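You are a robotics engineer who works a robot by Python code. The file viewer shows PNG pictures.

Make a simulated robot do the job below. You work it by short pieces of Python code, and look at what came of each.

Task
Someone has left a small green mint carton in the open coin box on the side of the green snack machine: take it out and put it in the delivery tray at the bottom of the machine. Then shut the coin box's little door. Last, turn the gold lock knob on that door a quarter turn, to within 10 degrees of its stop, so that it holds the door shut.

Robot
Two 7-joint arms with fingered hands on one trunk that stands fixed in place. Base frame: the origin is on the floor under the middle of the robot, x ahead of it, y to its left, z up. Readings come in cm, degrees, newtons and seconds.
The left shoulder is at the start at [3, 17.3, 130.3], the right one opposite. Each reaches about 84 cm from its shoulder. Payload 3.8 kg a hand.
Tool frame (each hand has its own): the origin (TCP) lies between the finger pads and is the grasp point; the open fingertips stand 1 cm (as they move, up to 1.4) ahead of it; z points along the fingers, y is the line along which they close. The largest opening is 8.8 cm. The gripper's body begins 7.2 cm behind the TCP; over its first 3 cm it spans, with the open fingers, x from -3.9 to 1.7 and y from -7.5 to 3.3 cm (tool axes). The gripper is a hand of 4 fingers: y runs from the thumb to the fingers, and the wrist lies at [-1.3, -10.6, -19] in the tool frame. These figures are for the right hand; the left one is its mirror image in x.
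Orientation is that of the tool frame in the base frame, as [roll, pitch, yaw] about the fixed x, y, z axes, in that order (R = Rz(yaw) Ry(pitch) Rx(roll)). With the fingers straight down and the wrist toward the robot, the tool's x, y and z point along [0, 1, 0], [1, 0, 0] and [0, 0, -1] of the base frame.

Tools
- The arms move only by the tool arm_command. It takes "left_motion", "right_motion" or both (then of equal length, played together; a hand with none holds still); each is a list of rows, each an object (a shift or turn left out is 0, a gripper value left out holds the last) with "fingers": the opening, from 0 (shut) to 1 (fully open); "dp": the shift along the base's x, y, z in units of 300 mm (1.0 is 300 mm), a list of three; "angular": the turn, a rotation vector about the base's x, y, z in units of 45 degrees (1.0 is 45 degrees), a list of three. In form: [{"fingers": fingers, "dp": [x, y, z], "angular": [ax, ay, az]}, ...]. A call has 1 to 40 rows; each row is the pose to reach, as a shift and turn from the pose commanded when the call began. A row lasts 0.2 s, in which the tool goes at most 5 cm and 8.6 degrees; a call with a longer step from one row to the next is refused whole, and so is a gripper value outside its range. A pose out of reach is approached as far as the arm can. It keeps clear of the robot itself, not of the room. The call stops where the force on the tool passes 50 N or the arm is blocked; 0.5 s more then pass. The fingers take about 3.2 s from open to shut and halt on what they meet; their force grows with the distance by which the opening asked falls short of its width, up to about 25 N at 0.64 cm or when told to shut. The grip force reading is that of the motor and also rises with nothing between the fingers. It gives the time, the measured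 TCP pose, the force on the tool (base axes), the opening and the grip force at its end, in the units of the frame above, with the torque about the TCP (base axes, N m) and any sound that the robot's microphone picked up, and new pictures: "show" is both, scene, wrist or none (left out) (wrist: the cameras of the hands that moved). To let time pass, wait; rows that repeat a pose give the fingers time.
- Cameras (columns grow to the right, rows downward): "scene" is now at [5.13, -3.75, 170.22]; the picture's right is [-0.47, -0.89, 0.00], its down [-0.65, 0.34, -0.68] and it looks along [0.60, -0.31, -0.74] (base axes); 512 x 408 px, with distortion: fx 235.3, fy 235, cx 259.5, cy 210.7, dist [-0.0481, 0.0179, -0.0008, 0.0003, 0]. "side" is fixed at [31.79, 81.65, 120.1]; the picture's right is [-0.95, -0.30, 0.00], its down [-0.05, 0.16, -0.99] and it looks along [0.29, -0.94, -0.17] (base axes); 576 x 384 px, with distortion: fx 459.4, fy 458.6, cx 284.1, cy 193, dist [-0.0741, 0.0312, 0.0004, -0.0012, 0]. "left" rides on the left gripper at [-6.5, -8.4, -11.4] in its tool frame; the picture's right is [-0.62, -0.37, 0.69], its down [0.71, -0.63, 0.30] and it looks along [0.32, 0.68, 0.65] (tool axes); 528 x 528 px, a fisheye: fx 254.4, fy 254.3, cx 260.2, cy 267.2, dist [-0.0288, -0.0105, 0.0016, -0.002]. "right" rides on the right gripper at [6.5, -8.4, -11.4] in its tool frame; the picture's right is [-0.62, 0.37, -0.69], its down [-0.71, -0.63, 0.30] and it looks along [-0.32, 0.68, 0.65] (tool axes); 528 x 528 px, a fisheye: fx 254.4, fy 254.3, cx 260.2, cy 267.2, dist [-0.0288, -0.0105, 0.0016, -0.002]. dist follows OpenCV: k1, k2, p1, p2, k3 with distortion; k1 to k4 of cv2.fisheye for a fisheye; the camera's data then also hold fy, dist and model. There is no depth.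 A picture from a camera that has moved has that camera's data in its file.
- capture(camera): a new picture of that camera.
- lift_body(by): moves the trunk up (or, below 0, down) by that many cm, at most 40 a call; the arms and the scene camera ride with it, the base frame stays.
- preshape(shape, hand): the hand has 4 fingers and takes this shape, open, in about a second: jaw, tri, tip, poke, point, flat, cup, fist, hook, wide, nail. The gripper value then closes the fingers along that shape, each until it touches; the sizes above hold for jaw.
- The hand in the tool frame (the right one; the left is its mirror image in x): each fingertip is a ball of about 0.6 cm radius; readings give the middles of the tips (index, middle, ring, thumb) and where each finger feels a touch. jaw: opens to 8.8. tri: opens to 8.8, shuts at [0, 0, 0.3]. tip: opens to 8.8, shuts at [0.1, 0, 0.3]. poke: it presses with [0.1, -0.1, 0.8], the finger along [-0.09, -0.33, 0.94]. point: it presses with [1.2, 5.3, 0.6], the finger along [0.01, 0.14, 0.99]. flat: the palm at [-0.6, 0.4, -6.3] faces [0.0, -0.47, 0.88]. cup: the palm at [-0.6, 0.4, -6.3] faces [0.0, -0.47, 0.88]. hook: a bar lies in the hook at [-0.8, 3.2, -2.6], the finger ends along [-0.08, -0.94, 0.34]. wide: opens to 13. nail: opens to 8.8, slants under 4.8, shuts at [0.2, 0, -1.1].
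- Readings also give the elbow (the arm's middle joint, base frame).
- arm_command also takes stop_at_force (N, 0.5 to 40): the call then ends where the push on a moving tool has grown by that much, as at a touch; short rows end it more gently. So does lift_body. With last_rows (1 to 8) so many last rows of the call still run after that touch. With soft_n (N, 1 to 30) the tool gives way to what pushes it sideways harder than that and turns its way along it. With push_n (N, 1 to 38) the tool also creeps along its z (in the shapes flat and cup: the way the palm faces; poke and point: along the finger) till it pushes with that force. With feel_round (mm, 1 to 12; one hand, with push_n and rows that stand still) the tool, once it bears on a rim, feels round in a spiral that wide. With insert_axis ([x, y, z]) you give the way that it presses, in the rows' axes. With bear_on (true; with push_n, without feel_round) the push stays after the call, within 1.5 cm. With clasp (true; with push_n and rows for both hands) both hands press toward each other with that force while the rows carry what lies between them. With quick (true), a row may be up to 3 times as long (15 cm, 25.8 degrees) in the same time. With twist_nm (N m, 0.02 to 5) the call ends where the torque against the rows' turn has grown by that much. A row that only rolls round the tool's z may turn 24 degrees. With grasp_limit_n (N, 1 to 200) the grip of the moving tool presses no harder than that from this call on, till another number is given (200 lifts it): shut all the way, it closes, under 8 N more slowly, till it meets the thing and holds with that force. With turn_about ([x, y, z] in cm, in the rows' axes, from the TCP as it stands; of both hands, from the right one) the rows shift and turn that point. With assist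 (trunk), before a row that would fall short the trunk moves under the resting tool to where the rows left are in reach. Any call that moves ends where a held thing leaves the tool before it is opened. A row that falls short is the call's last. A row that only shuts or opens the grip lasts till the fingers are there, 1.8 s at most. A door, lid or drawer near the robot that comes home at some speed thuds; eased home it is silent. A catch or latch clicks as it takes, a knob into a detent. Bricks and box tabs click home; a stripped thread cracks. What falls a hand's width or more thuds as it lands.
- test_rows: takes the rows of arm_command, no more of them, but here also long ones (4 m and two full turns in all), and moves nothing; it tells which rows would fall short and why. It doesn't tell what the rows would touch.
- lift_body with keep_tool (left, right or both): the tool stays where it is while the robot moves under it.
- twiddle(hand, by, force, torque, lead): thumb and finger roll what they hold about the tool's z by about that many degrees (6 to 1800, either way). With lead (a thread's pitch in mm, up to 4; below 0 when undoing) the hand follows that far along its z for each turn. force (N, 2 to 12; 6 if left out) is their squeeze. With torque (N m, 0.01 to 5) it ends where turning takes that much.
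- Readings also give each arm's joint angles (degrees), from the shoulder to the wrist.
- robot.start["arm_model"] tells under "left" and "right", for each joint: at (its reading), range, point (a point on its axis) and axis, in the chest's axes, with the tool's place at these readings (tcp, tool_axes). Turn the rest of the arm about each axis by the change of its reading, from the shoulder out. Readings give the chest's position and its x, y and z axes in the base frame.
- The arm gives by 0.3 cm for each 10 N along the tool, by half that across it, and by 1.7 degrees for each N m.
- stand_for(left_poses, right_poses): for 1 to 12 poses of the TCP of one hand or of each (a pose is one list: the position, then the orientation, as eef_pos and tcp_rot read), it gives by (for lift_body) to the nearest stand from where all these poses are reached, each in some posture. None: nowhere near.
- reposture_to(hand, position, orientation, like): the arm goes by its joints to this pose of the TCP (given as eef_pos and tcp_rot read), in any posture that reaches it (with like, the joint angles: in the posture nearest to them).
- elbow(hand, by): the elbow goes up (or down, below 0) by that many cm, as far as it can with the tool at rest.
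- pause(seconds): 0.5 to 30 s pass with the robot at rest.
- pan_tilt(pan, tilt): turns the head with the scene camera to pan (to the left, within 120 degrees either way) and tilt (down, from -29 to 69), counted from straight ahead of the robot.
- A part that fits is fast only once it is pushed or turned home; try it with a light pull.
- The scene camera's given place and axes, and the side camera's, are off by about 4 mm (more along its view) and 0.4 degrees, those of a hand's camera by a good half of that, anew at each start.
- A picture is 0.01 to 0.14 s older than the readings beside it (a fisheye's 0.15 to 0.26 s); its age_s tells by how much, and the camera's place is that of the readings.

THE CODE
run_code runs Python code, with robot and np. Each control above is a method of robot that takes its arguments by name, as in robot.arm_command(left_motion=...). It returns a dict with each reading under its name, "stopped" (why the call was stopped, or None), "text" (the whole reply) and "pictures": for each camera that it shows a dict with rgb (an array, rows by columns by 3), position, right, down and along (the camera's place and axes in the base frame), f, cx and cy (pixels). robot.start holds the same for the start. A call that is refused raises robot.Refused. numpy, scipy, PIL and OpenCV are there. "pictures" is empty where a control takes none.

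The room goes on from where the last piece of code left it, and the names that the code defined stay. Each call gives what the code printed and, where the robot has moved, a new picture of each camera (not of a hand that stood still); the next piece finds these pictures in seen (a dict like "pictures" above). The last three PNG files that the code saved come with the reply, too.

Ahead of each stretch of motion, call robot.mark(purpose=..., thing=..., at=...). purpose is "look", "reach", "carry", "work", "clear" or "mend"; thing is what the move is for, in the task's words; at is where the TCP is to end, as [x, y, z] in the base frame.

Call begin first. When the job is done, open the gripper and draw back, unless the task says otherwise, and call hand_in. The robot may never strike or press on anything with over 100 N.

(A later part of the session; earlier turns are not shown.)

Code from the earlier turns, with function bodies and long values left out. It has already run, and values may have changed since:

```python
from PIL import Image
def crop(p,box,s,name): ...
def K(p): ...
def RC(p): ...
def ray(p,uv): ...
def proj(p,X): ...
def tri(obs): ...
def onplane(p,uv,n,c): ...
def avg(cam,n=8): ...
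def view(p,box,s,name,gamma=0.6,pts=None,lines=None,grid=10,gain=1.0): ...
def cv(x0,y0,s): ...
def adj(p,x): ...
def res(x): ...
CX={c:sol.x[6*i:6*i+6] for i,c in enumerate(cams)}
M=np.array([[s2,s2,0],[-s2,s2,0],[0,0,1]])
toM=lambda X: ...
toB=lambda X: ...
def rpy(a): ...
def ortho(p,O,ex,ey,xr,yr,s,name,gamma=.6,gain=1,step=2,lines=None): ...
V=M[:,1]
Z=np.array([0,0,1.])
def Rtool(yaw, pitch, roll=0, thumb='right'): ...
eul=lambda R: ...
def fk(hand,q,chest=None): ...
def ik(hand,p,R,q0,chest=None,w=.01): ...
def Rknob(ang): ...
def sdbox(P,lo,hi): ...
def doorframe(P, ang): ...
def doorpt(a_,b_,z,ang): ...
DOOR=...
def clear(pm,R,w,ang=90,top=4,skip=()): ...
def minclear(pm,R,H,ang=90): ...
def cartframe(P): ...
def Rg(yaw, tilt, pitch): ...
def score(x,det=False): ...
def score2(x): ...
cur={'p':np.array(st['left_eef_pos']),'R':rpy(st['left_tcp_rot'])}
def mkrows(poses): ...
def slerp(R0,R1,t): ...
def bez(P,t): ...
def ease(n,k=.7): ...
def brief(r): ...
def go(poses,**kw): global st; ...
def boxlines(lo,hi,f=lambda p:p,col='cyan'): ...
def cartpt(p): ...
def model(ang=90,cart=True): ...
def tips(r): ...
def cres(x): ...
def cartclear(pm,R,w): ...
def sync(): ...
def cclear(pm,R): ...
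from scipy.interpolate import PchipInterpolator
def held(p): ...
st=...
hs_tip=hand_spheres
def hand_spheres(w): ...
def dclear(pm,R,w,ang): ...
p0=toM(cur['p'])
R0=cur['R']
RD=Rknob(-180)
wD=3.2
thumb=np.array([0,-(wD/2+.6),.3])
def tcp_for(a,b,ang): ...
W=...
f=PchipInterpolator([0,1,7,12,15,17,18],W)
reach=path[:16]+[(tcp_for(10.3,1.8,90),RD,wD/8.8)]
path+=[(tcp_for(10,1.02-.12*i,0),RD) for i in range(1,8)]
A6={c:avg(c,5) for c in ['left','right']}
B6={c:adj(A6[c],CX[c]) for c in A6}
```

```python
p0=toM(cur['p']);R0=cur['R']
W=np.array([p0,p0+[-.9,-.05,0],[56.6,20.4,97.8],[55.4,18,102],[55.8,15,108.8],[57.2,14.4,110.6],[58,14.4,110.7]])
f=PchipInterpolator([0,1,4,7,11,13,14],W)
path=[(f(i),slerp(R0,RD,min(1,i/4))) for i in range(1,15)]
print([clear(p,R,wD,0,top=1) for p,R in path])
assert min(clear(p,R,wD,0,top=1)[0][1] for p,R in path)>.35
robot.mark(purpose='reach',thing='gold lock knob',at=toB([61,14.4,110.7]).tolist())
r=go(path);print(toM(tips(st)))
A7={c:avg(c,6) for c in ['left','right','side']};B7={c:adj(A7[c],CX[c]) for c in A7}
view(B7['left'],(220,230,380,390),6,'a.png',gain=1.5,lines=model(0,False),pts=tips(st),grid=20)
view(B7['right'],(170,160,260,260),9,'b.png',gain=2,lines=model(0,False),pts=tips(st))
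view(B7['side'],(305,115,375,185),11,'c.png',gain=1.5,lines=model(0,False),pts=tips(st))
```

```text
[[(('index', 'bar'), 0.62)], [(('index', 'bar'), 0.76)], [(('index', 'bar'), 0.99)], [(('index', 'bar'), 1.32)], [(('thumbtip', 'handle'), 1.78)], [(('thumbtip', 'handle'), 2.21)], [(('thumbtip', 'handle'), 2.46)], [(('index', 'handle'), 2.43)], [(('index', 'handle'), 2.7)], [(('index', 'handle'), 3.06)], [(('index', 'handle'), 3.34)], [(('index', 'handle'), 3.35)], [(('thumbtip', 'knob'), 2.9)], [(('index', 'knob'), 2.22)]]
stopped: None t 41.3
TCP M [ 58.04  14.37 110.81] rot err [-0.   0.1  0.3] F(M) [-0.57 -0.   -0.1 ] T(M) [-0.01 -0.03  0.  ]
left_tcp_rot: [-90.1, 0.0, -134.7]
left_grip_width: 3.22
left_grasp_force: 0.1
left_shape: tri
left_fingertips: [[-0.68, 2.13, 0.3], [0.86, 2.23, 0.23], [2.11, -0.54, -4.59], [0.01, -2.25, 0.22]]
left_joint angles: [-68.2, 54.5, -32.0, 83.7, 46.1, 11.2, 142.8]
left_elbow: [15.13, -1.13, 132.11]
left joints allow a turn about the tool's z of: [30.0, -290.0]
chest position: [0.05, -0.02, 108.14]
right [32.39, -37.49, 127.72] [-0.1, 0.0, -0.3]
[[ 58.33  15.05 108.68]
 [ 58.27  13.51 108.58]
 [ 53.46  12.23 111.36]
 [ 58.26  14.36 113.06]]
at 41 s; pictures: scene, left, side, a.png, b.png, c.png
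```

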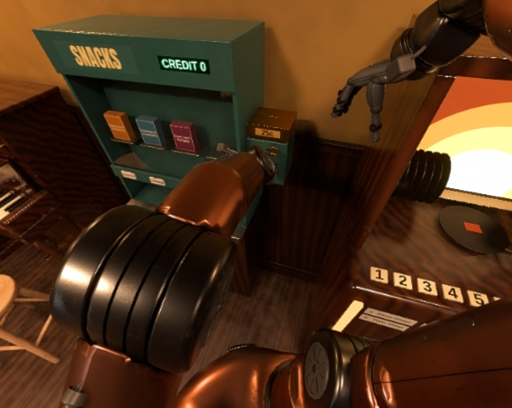

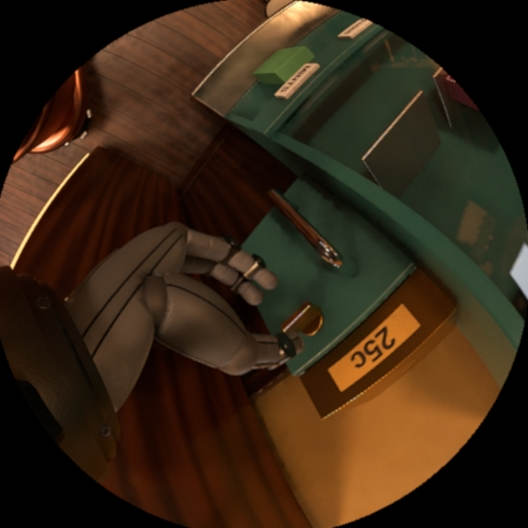

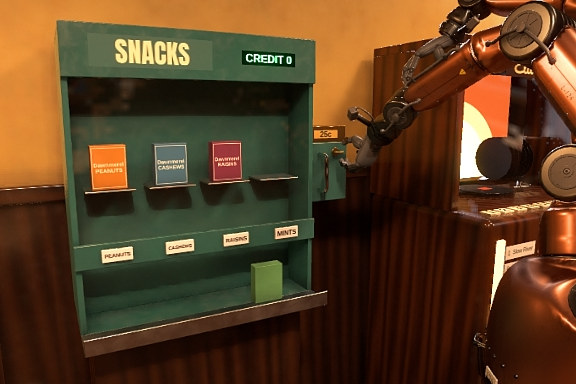

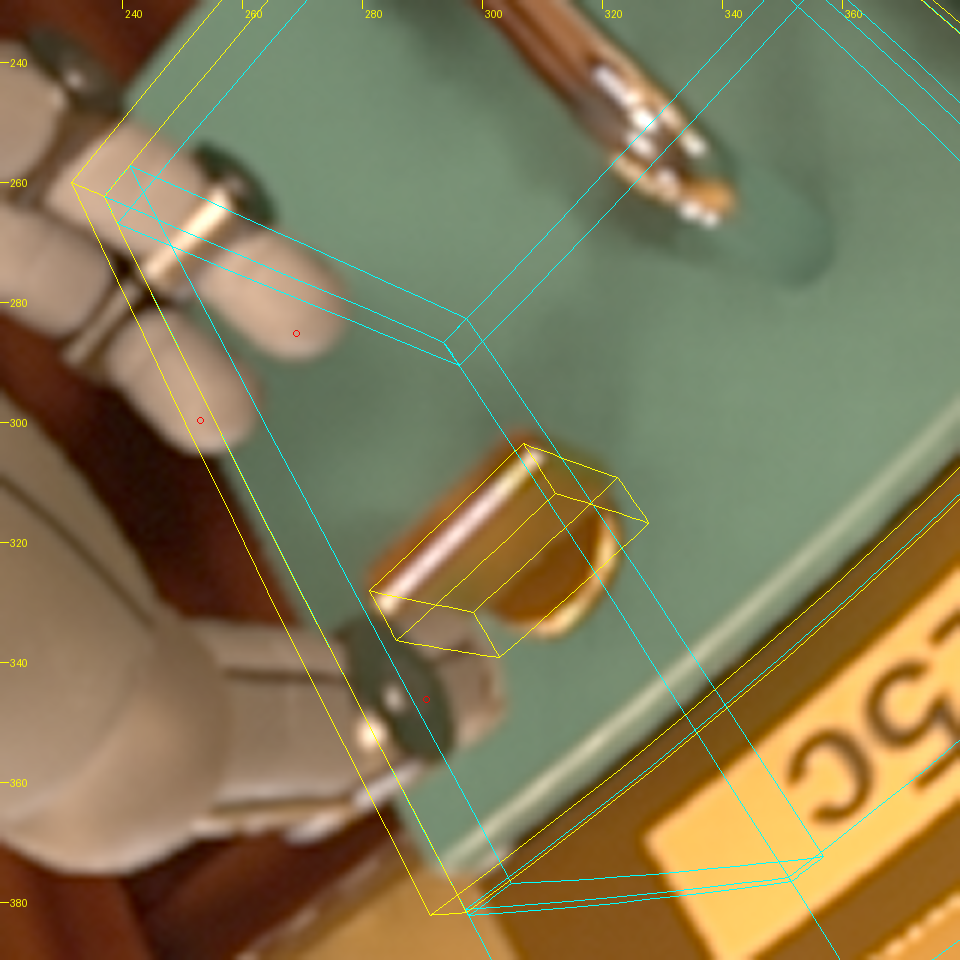

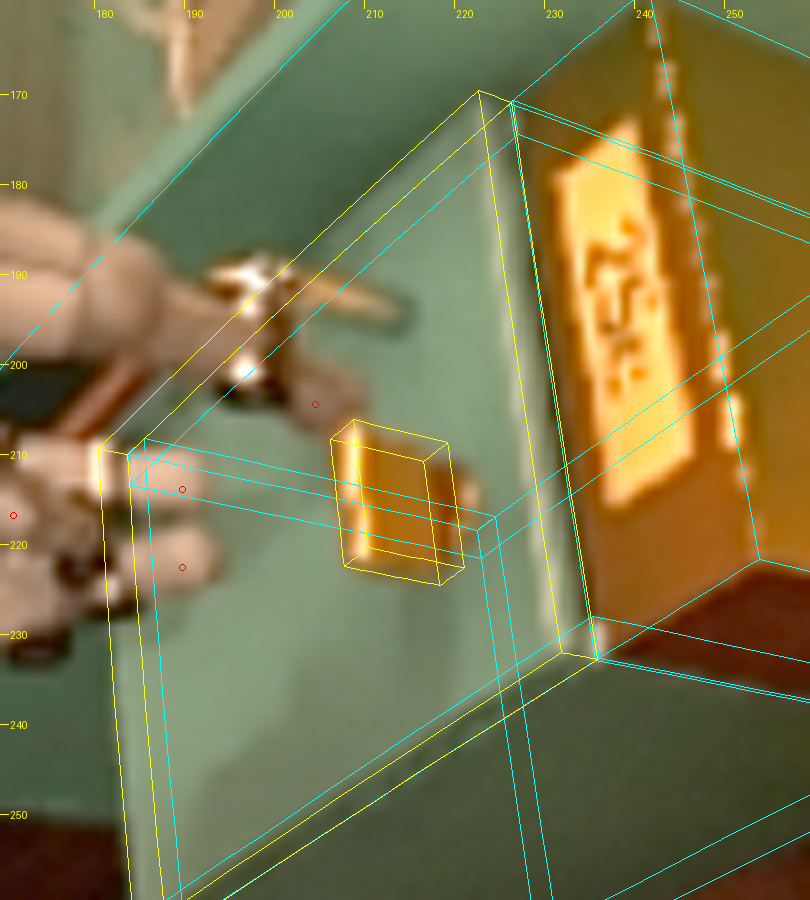

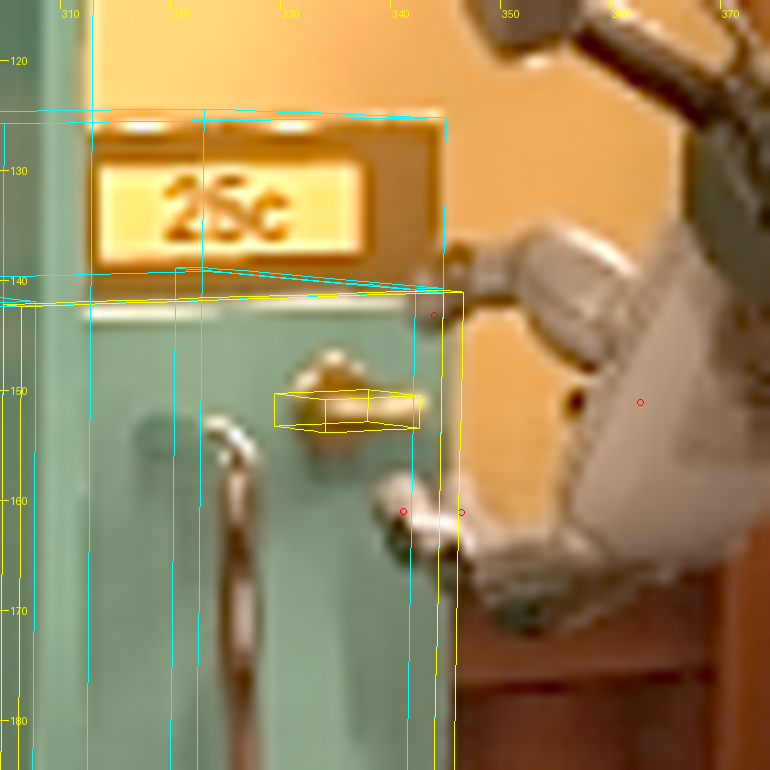

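```python
sync();p0=toM(cur['p']);R0=cur['R'];KP=np.array([61.0,14.42,110.58])
path=[(p0+(KP-p0)*t,slerp(R0,RD,t),(wD-(wD-1.9)*t)/8.8) for t in ease(5)]+[(KP,RD,0.)]
r=go(path,grasp_limit_n=16);print(toM(tips(st)))
for d in (1,-1): print(d,robot.test_rows(left_motion=mkrows([(KP,Rknob(-180+d*k)) for k in range(5,106,5)]))['text'].split('\nleft fingertips')[0])
def look():
    global B8
    A8={c:avg(c,6) for c in ['left','right','side']};B8={c:adj(A8[c],CX[c]) for c in A8}
    view(B8['left'],(200,240,360,400),5,'a.png',gain=1.5,grid=20)
    view(B8['right'],(170,160,260,260),8,'b.png',gain=2)
    view(B8['side'],(305,115,375,185),10,'c.png',gain=1.5)
look()
```

```text
stopped: None t 44.1
TCP M [ 61.01  14.51 110.56] rot err [-0.3  0.  -0.3] F(M) [ 0.35 -0.78 -1.  ] T(M) [-0.05  0.02  0.01]
left_tcp_rot: [-90.0, -0.3, -135.3]
left_grip_width: 0.04
left_grasp_force: 16.3
left_shape: tri
left_fingertips: [[-0.9, 0.59, 0.43], [0.88, 0.62, 0.38], [2.07, -0.66, -5.21], [-0.04, -0.63, 0.26]]
left_touch: [[-0.84, 0.19, 0.34], [0.78, 0.26, 0.25], -, [0.05, -0.33, 0.21]]
left_joint angles: [-66.6, 60.3, -33.8, 74.4, 46.3, 15.7, 145.3]
left_elbow: [16.45, -2.42, 130.15]
left joints allow a turn about the tool's z of: [40.0, -290.0]
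chest position: [0.06, -0.03, 108.14]
right [32.4, -37.5, 127.71] [-0.5, -0.8, -0.4]
[[ 61.44  15.4  109.97]
 [ 61.38  13.62 109.94]
 [ 55.79  12.47 111.23]
 [ 61.27  14.55 111.19]]
1 left hand would fall short: row 10, 11, 12, 13, 14, 15, 16, 17, 18, 19, 20, 21 (row 10: the arm would meet the robot's body; short by 0.1 cm and 5.0 degrees; another posture of the arm reaches the last pose; with assist the robot looks for a place from which the rows are in reach)
-1 every row is in reach
at 44 s; pictures: scene, left, side, a.png, b.png, c.png
```

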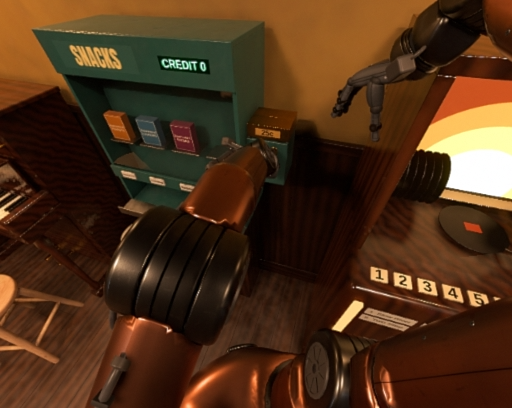

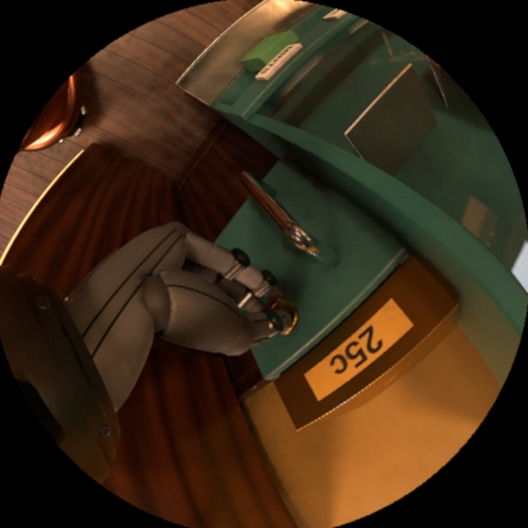

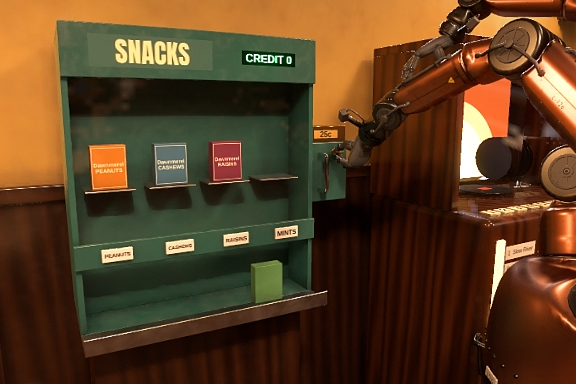

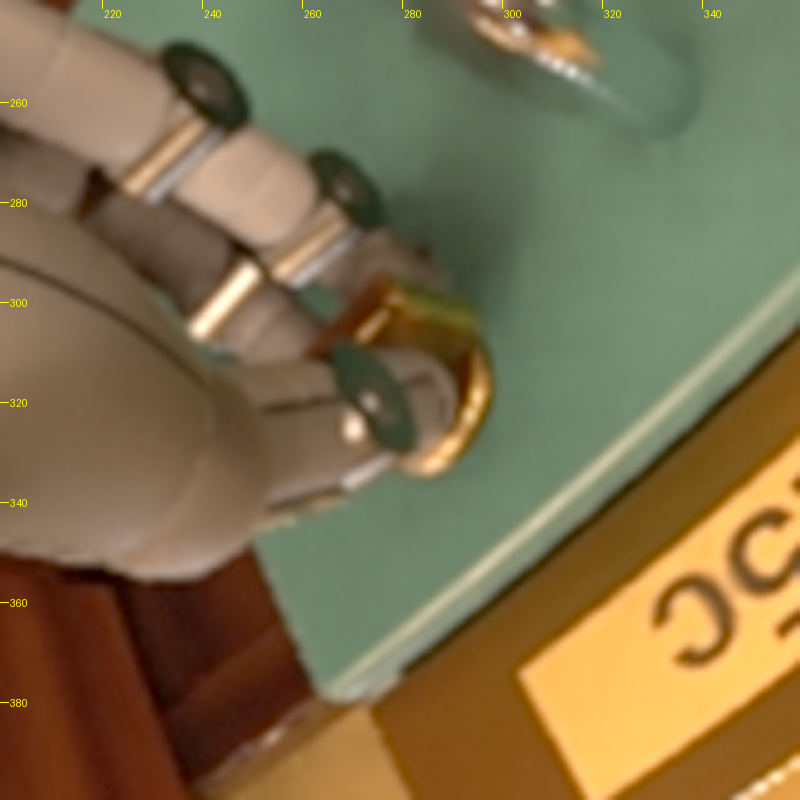

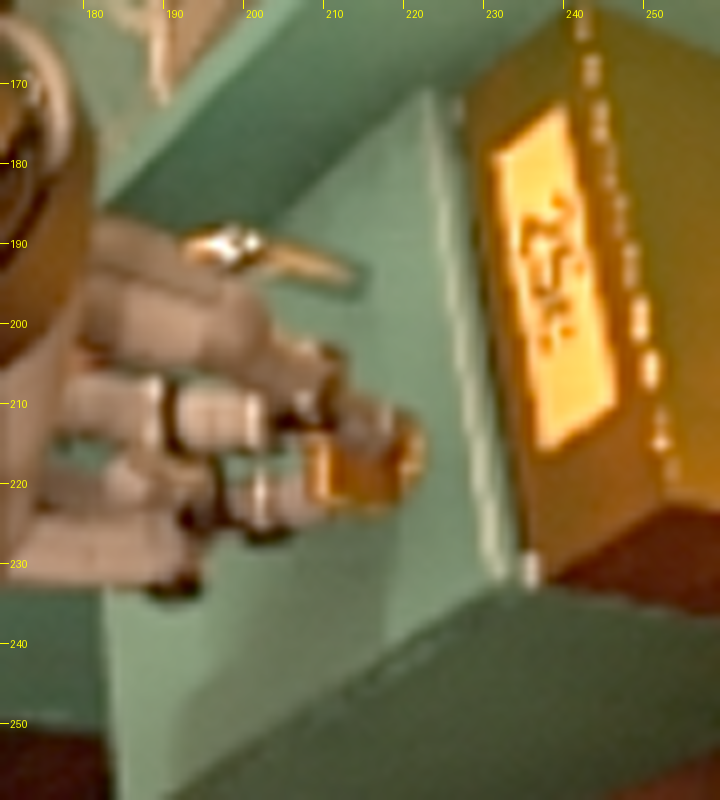

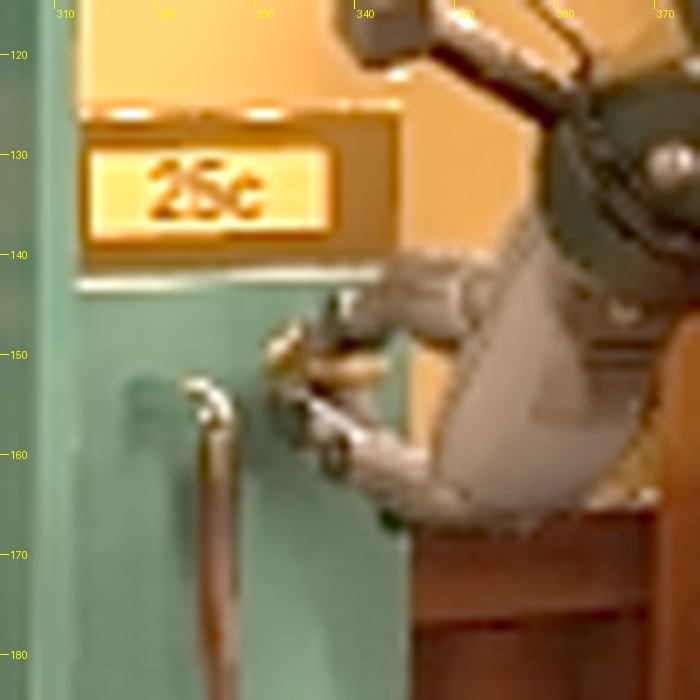

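```python
def roll(r):
    y=(M.T@rpy(r['left_tcp_rot']))[:,1];return np.degrees(np.arctan2(y[1],-y[2]))
robot.mark(purpose='work',thing='gold lock knob',at=toB(KP).tolist())
r=go([(KP,Rknob(-180-k)) for k in (1.5,3,5,7,9,11,13)],twist_nm=.13);print('roll cw',roll(r))
look()
```

```text
stopped: None t 46.4
TCP M [ 61.12  14.5  110.46] rot err [-0.1   0.29 -0.07] F(M) [ 0.21 -2.19 -2.2 ] T(M) [ 0.04  0.03 -0.02]
left_tcp_rot: [-90.3, -13.1, -135.0]
left_grip_width: 0.14
left_grasp_force: 15.8
left_shape: tri
left_fingertips: [[-0.84, 0.48, 0.42], [0.87, 0.74, 0.29], [2.13, -0.45, -5.51], [0.1, -0.83, 0.21]]
left_touch: [[-0.84, 0.19, 0.35], [0.88, 0.41, 0.29], -, [0.05, -0.35, 0.25]]
left_joint angles: [-58.2, 56.8, -22.8, 74.2, 48.7, 16.9, 144.9]
left_elbow: [19.14, 0.1, 130.62]
left joints allow a turn about the tool's z of: [50.0, -270.0]
chest position: [0.12, -0.06, 108.3]
right [32.58, -37.53, 127.63] [0.8, 0.3, 0.0]
roll cw -13.099999999999996
at 46 s; pictures: scene, left, side, a.png, b.png, c.png
```

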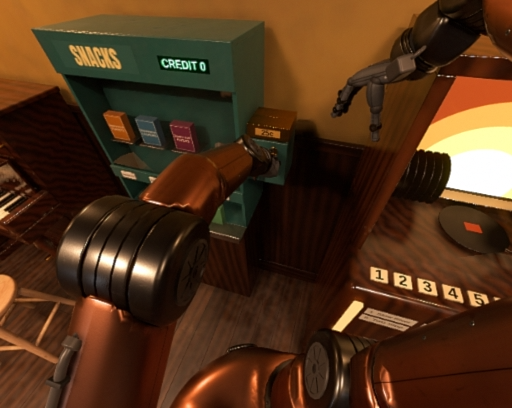

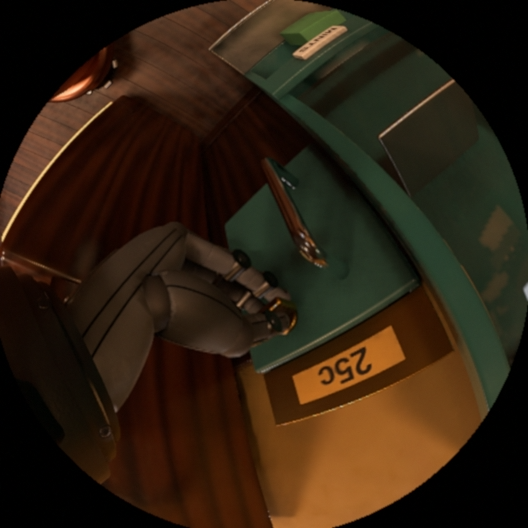

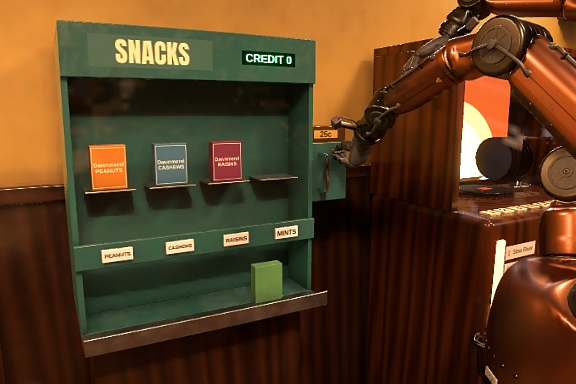

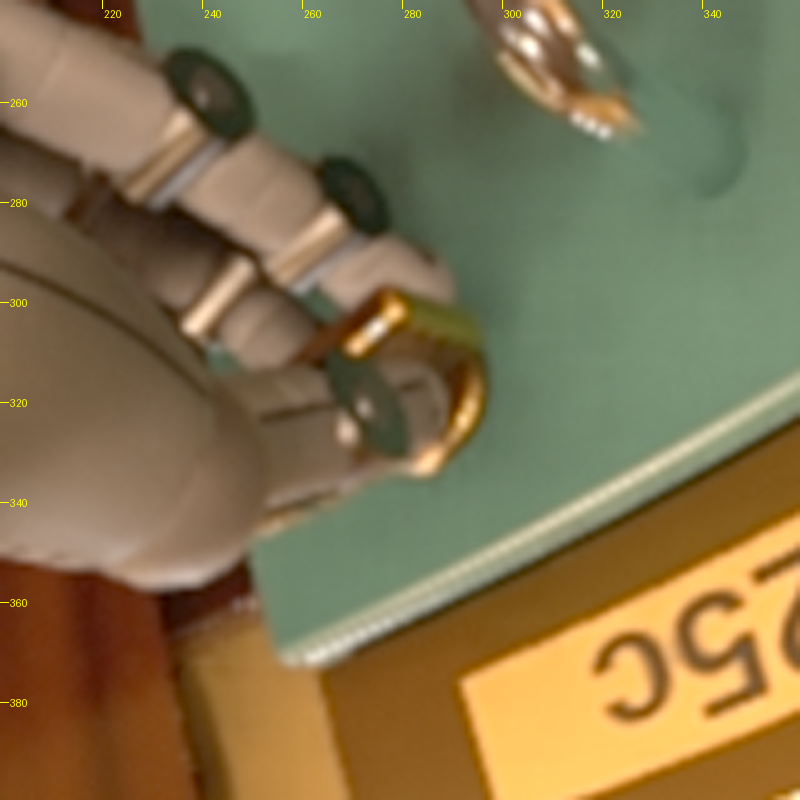

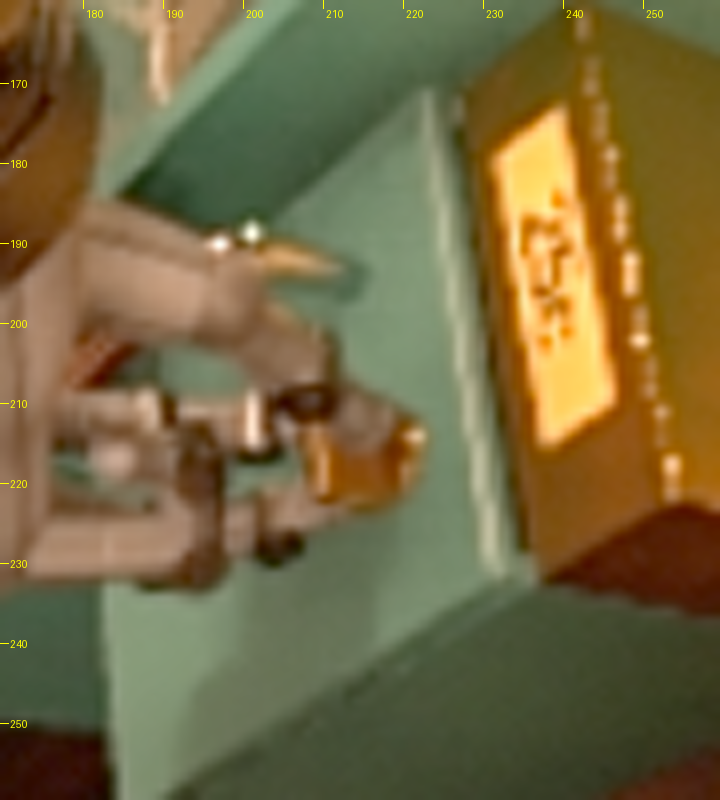

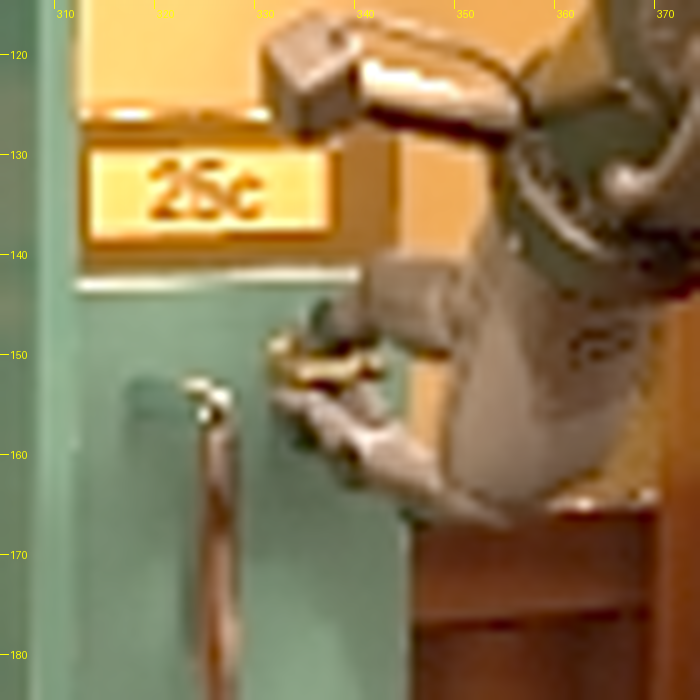

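```python
def knobview(Bs,names,u=60.6):
    ims=[]
    for p in Bs:
        ortho(p,toB([u,0,0]),-V,-Z,(-17.4,-11.4),(-113.6,-107.6),80,'t.png',step=1,gain=2);ims.append(np.array(Image.open('t.png')))
    Image.fromarray(np.hstack(ims)).save(names)
import os
knobview([B7['left'],B8['left']],'a.png');knobview([B7['side'],B8['side']],'b.png');knobview([B7['right'],B8['right']],'c.png');os.remove('t.png')
T=[];F=[]
for i in range(12):
    r_=robot.capture(camera='side')
    if 'left_torque' in r_: T.append(r_['left_torque']);F.append(r_['left_wrist_force'])
if T: print(toM(np.mean(T,0)).round(3).tolist(),np.std(T,0),toM(np.mean(F,0)))
```

```text
at 46 s; pictures: a.png, b.png, c.png
```

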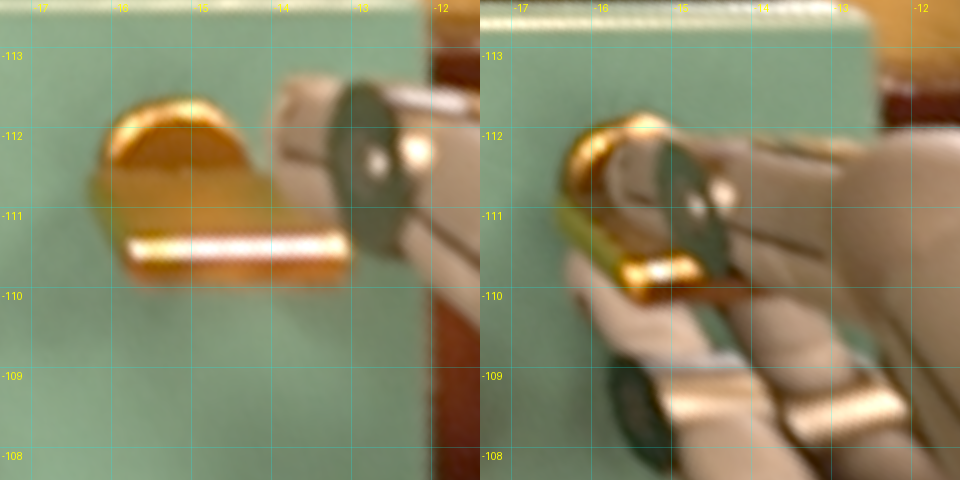

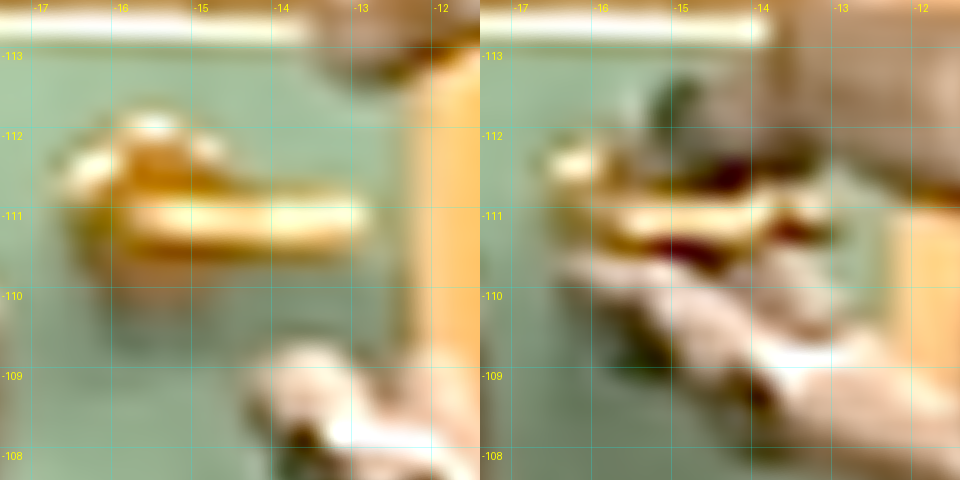

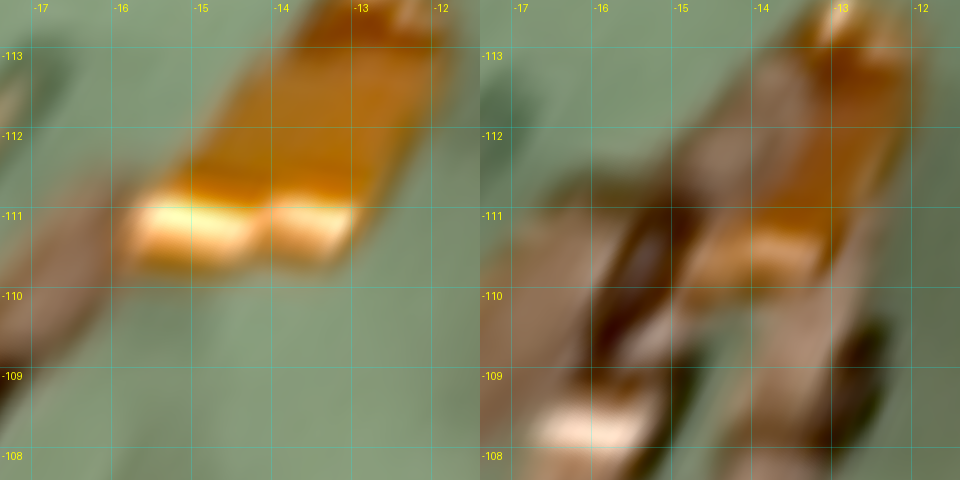

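```python
Bp=B8
r=go([(KP,Rknob(-180-k)) for k in (15,17,19,21,23)],twist_nm=.1);print('roll cw',roll(r))
look()
knobview([Bp['left'],B8['left']],'a.png');knobview([Bp['side'],B8['side']],'b.png');knobview([Bp['right'],B8['right']],'c.png');os.remove('t.png')
```

```text
stopped: None t 47.8
TCP M [ 61.05  14.52 110.51] rot err [-0.1  0.  -0.5] F(M) [-0.71 -3.96 -3.1 ] T(M) [ 0.03  0.06 -0.06]
left_tcp_rot: [-90.0, -23.1, -135.5]
left_grip_width: 0.1
left_grasp_force: 16.2
left_shape: tri
left_fingertips: [[-0.91, 0.58, 0.4], [0.85, 0.9, 0.38], [2.13, -0.45, -5.51], [-0.04, -0.63, 0.15]]
left_touch: [[-0.77, 0.28, 0.41], [0.79, 0.55, 0.43], -, [-0.17, -0.22, 0.18]]
left_joint angles: [-51.4, 55.4, -14.1, 74.1, 53.9, 17.9, 141.7]
left_elbow: [21.51, 2.14, 130.4]
left joints allow a turn about the tool's z of: [60.0, -270.0]
chest position: [0.09, -0.04, 108.3]
right [32.55, -37.51, 127.65] [-0.6, 0.0, -0.1]
roll cw -23.099212682107556
at 48 s; pictures: scene, left, side, a.png, b.png, c.png
```

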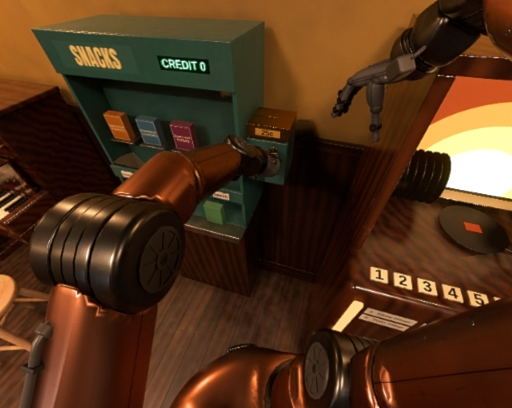

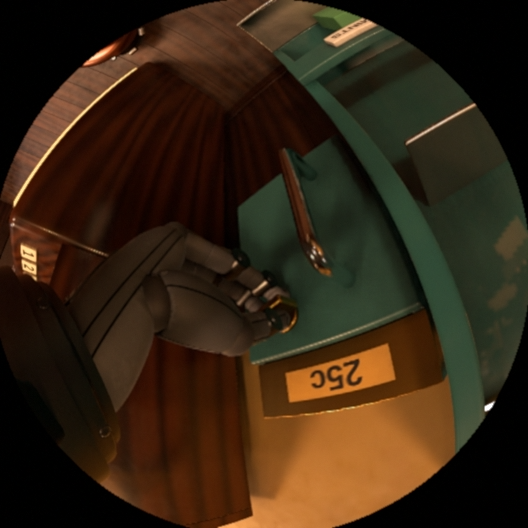

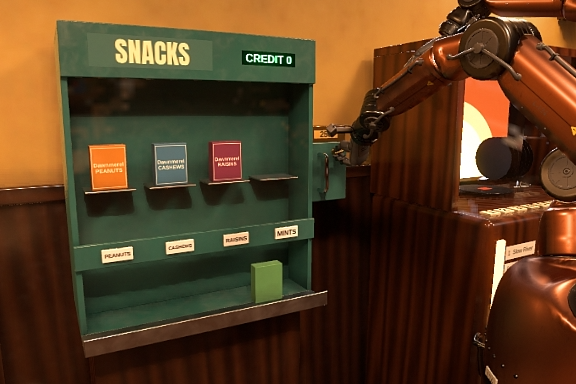

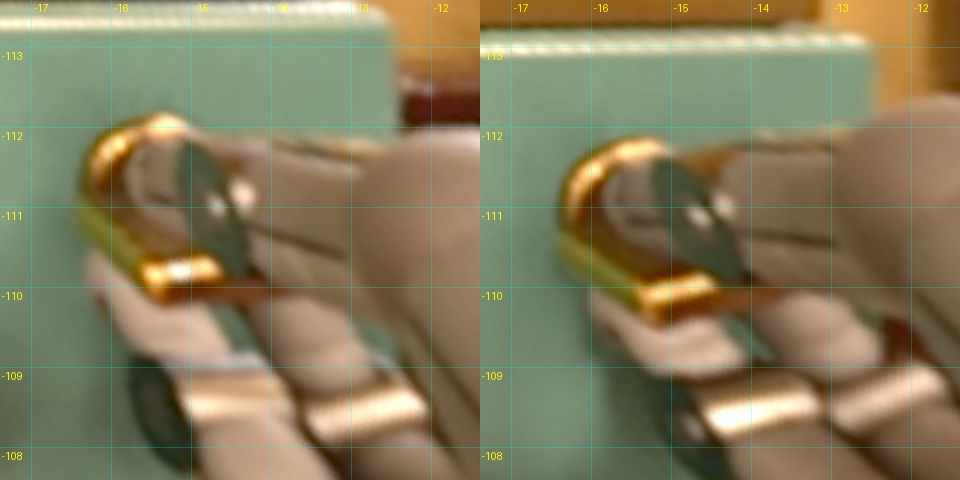

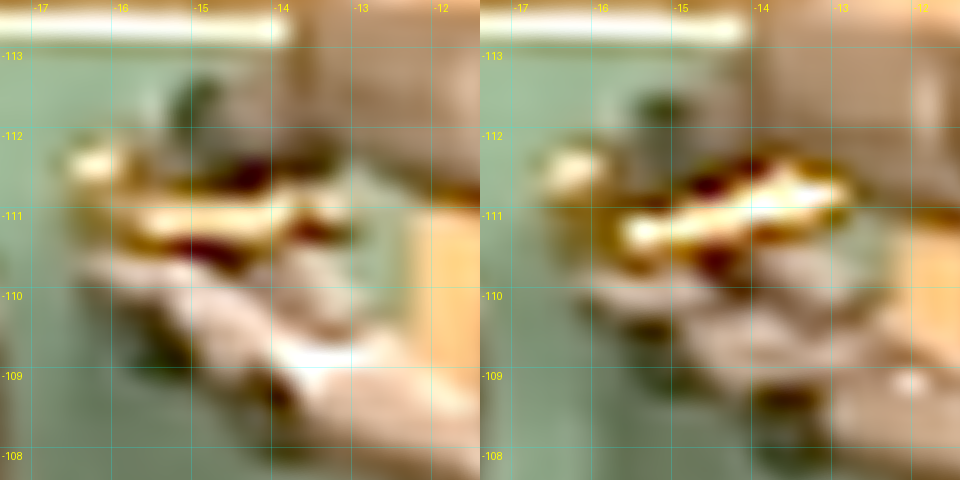

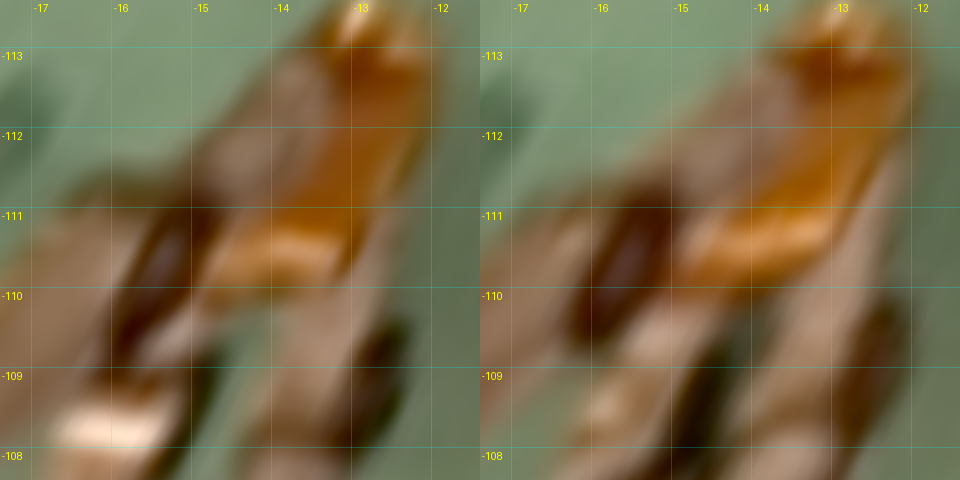

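```python
KP2=KP+[0,-.1,-.08]
ang=[26,30,35,40,45,50,55,60,65,70,75,80,85,89,93,96,99,101,103,105]
path=[(KP2,Rknob(-180-k)) for k in ang]
t=robot.test_rows(left_motion=mkrows(path))['text'];print(t.split('\nleft fingertips')[0])
print([[c for c in clear(p,R,.3,0,top=9) if c[0][1] not in('knob','door')][:1] for p,R in path[::4]+path[-1:]])
assert t.startswith('every row')
r=go(path,twist_nm=.12);print('roll cw',roll(r))
look()
knobview([B8['left'],B8['side'],B8['right']],'c.png');os.remove('t.png')
```

```text
every row is in reach
[[(('mid', 'rwall'), 2.28)], [(('mid', 'rwall'), 2.25)], [(('thumb', 'handle'), 2.08)], [(('thumb', 'handle'), 1.78)], [(('thumb', 'handle'), 1.77)], [(('thumb', 'handle'), 1.79)]]
stopped: stopped in row 20 (left hand): the torque grew by the amount asked; the commanded pose is now the measured one t 52.8
TCP M [ 61.03  14.21 110.61] rot err [0. 0. 0.] F(M) [-1.63 -5.02 -0.4 ] T(M) [ 0.08  0.06 -0.04]
left_tcp_rot: [89.7, -76.3, 45.0]
left_grip_width: 0.02
left_grasp_force: 16.2
left_shape: tri
left_fingertips: [[-0.67, 0.4, 0.32], [0.6, 0.77, 0.23], [2.13, -0.45, -5.51], [-0.09, -0.8, 0.3]]
left_touch: [[-0.65, 0.08, 0.27], [0.74, 0.34, 0.34], -, [-0.19, -0.37, 0.29]]
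left_joint angles: [-15.3, 67.7, 29.1, 75.8, 99.6, 39.1, 127.5]
left_elbow: [32.5, 11.47, 120.5]
left joints allow a turn about the tool's z of: [140.0, -180.0]
chest position: [0.03, -0.06, 108.25]
stopped in row 20 (left hand): the torque grew by the amount asked; the commanded pose is now the measured one
right [32.32, -37.48, 127.71] [-0.3, -0.6, -0.1]
roll cw -103.7
at 53 s; pictures: scene, left, side, a.png, b.png, c.png
```

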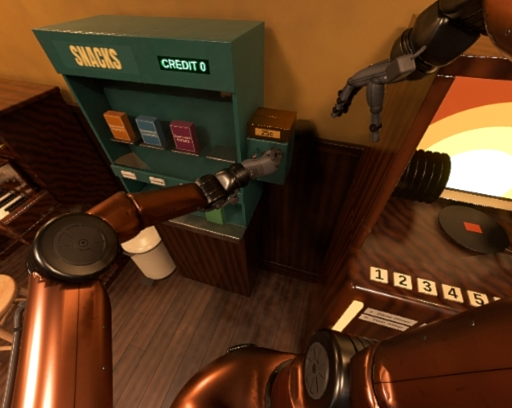

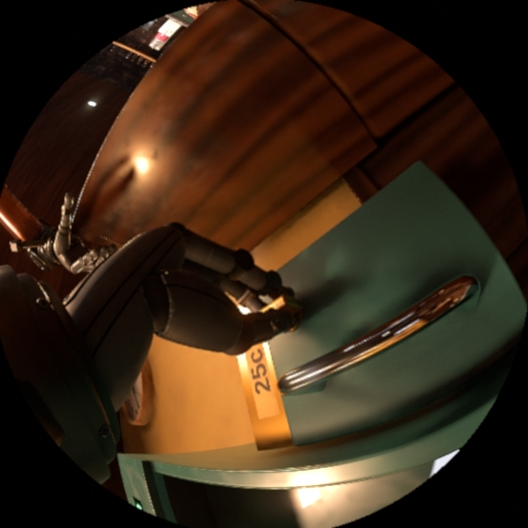

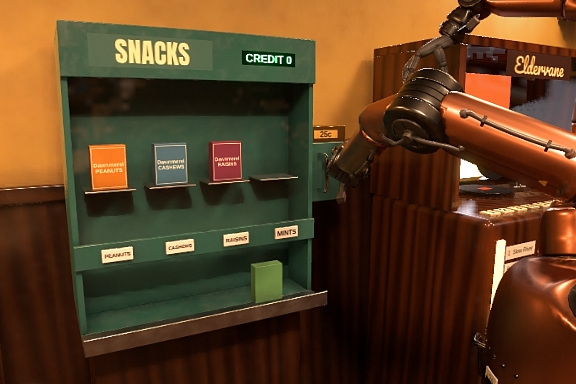

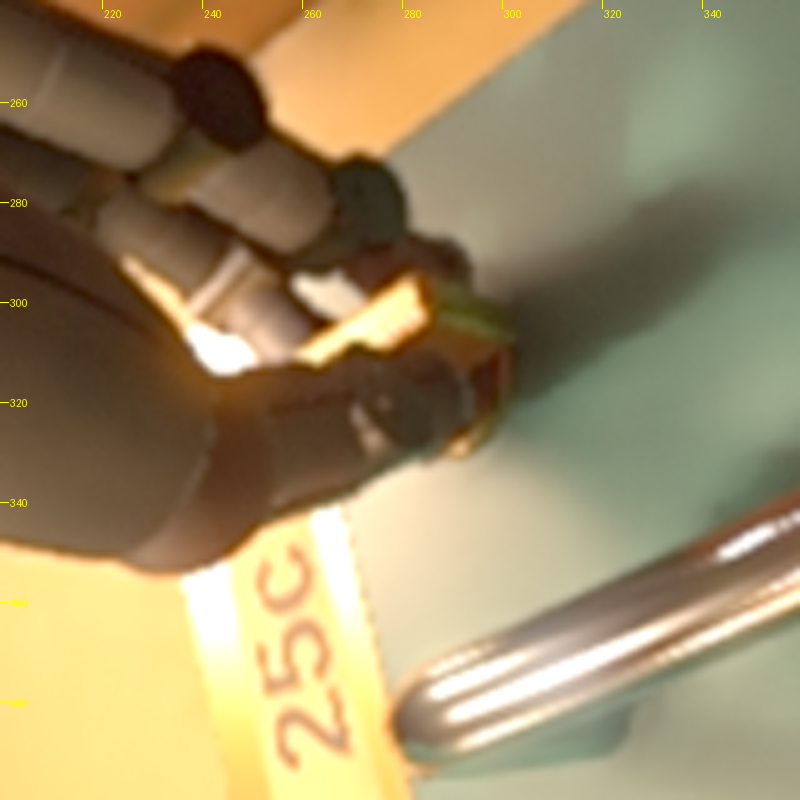

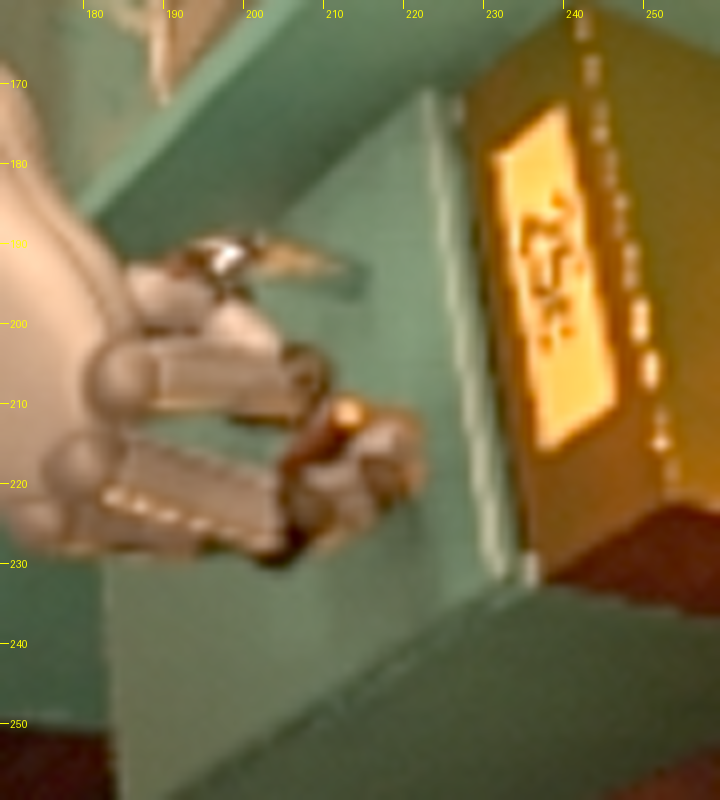

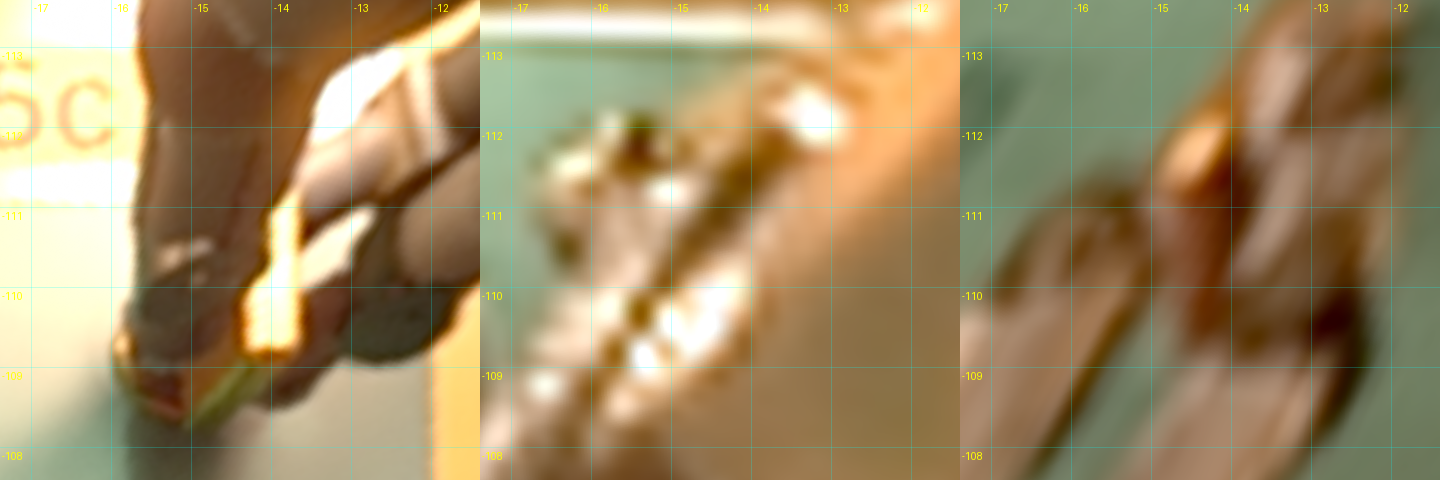

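```python
p0=toM(cur['p']);R0=cur['R'];e=p0+[-14,1,0]
print(clear(p0,R0,2.4,0,top=6))
robot.mark(purpose='clear',thing='gold lock knob',at=toB(e).tolist())
ts=ease(12)
path=[(p0,R0,2.4/8.8)]+[(bez([p0,p0+[-7,0,0],e],t),R0,(2.4+max(0,t-.25)/.75*3.6)/8.8) for t in ts]
r=go(path)
A9={c:avg(c,6) for c in ['left','right','side','scene']};B9={c:adj(A9[c],CX[c]) for c in A9}
knobview([B9['left'],B9['side'],B9['right']],'a.png');os.remove('t.png')
view(B9['right'],(150,150,310,290),6,'b.png',gain=2,lines=boxlines(*DOOR['door'],f=lambda p:doorpt(*p,0),col='yellow'))
view(B9['side'],(230,110,380,320),5,'c.png',gain=1.3,grid=20)
```

```text
[(('thumbtip', 'knob'), -0.34), (('index', 'knob'), 0.18), (('mid', 'knob'), 0.29), (('index', 'door'), 0.66), (('mid', 'door'), 0.66), (('thumbtip', 'door'), 0.69)]
stopped: None t 57.9
TCP M [ 47.27  15.08 110.4 ] rot err [-0.5  -0.27  0.03] F(M) [-0.35  0.21 -0.9 ] T(M) [-0.01 -0.01  0.  ]
left_tcp_rot: [88.6, -75.8, 46.1]
left_grip_width: 6.02
left_grasp_force: 0.0
left_shape: tri
left_fingertips: [[-0.73, 3.63, 0.23], [0.71, 3.5, 0.33], [2.09, -0.59, -4.71], [0.03, -3.59, 0.34]]
left_joint angles: [-1.3, 50.6, 32.6, 113.1, 113.8, 47.7, 106.0]
left_elbow: [29.58, 21.3, 126.2]
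left joints allow a turn about the tool's z of: [110.0, -180.0]
chest position: [0.06, -0.01, 108.25]
right [32.35, -37.43, 127.72] [0.0, 0.4, -0.3]
at 58 s; pictures: scene, left, side, a.png, b.png, c.png
```

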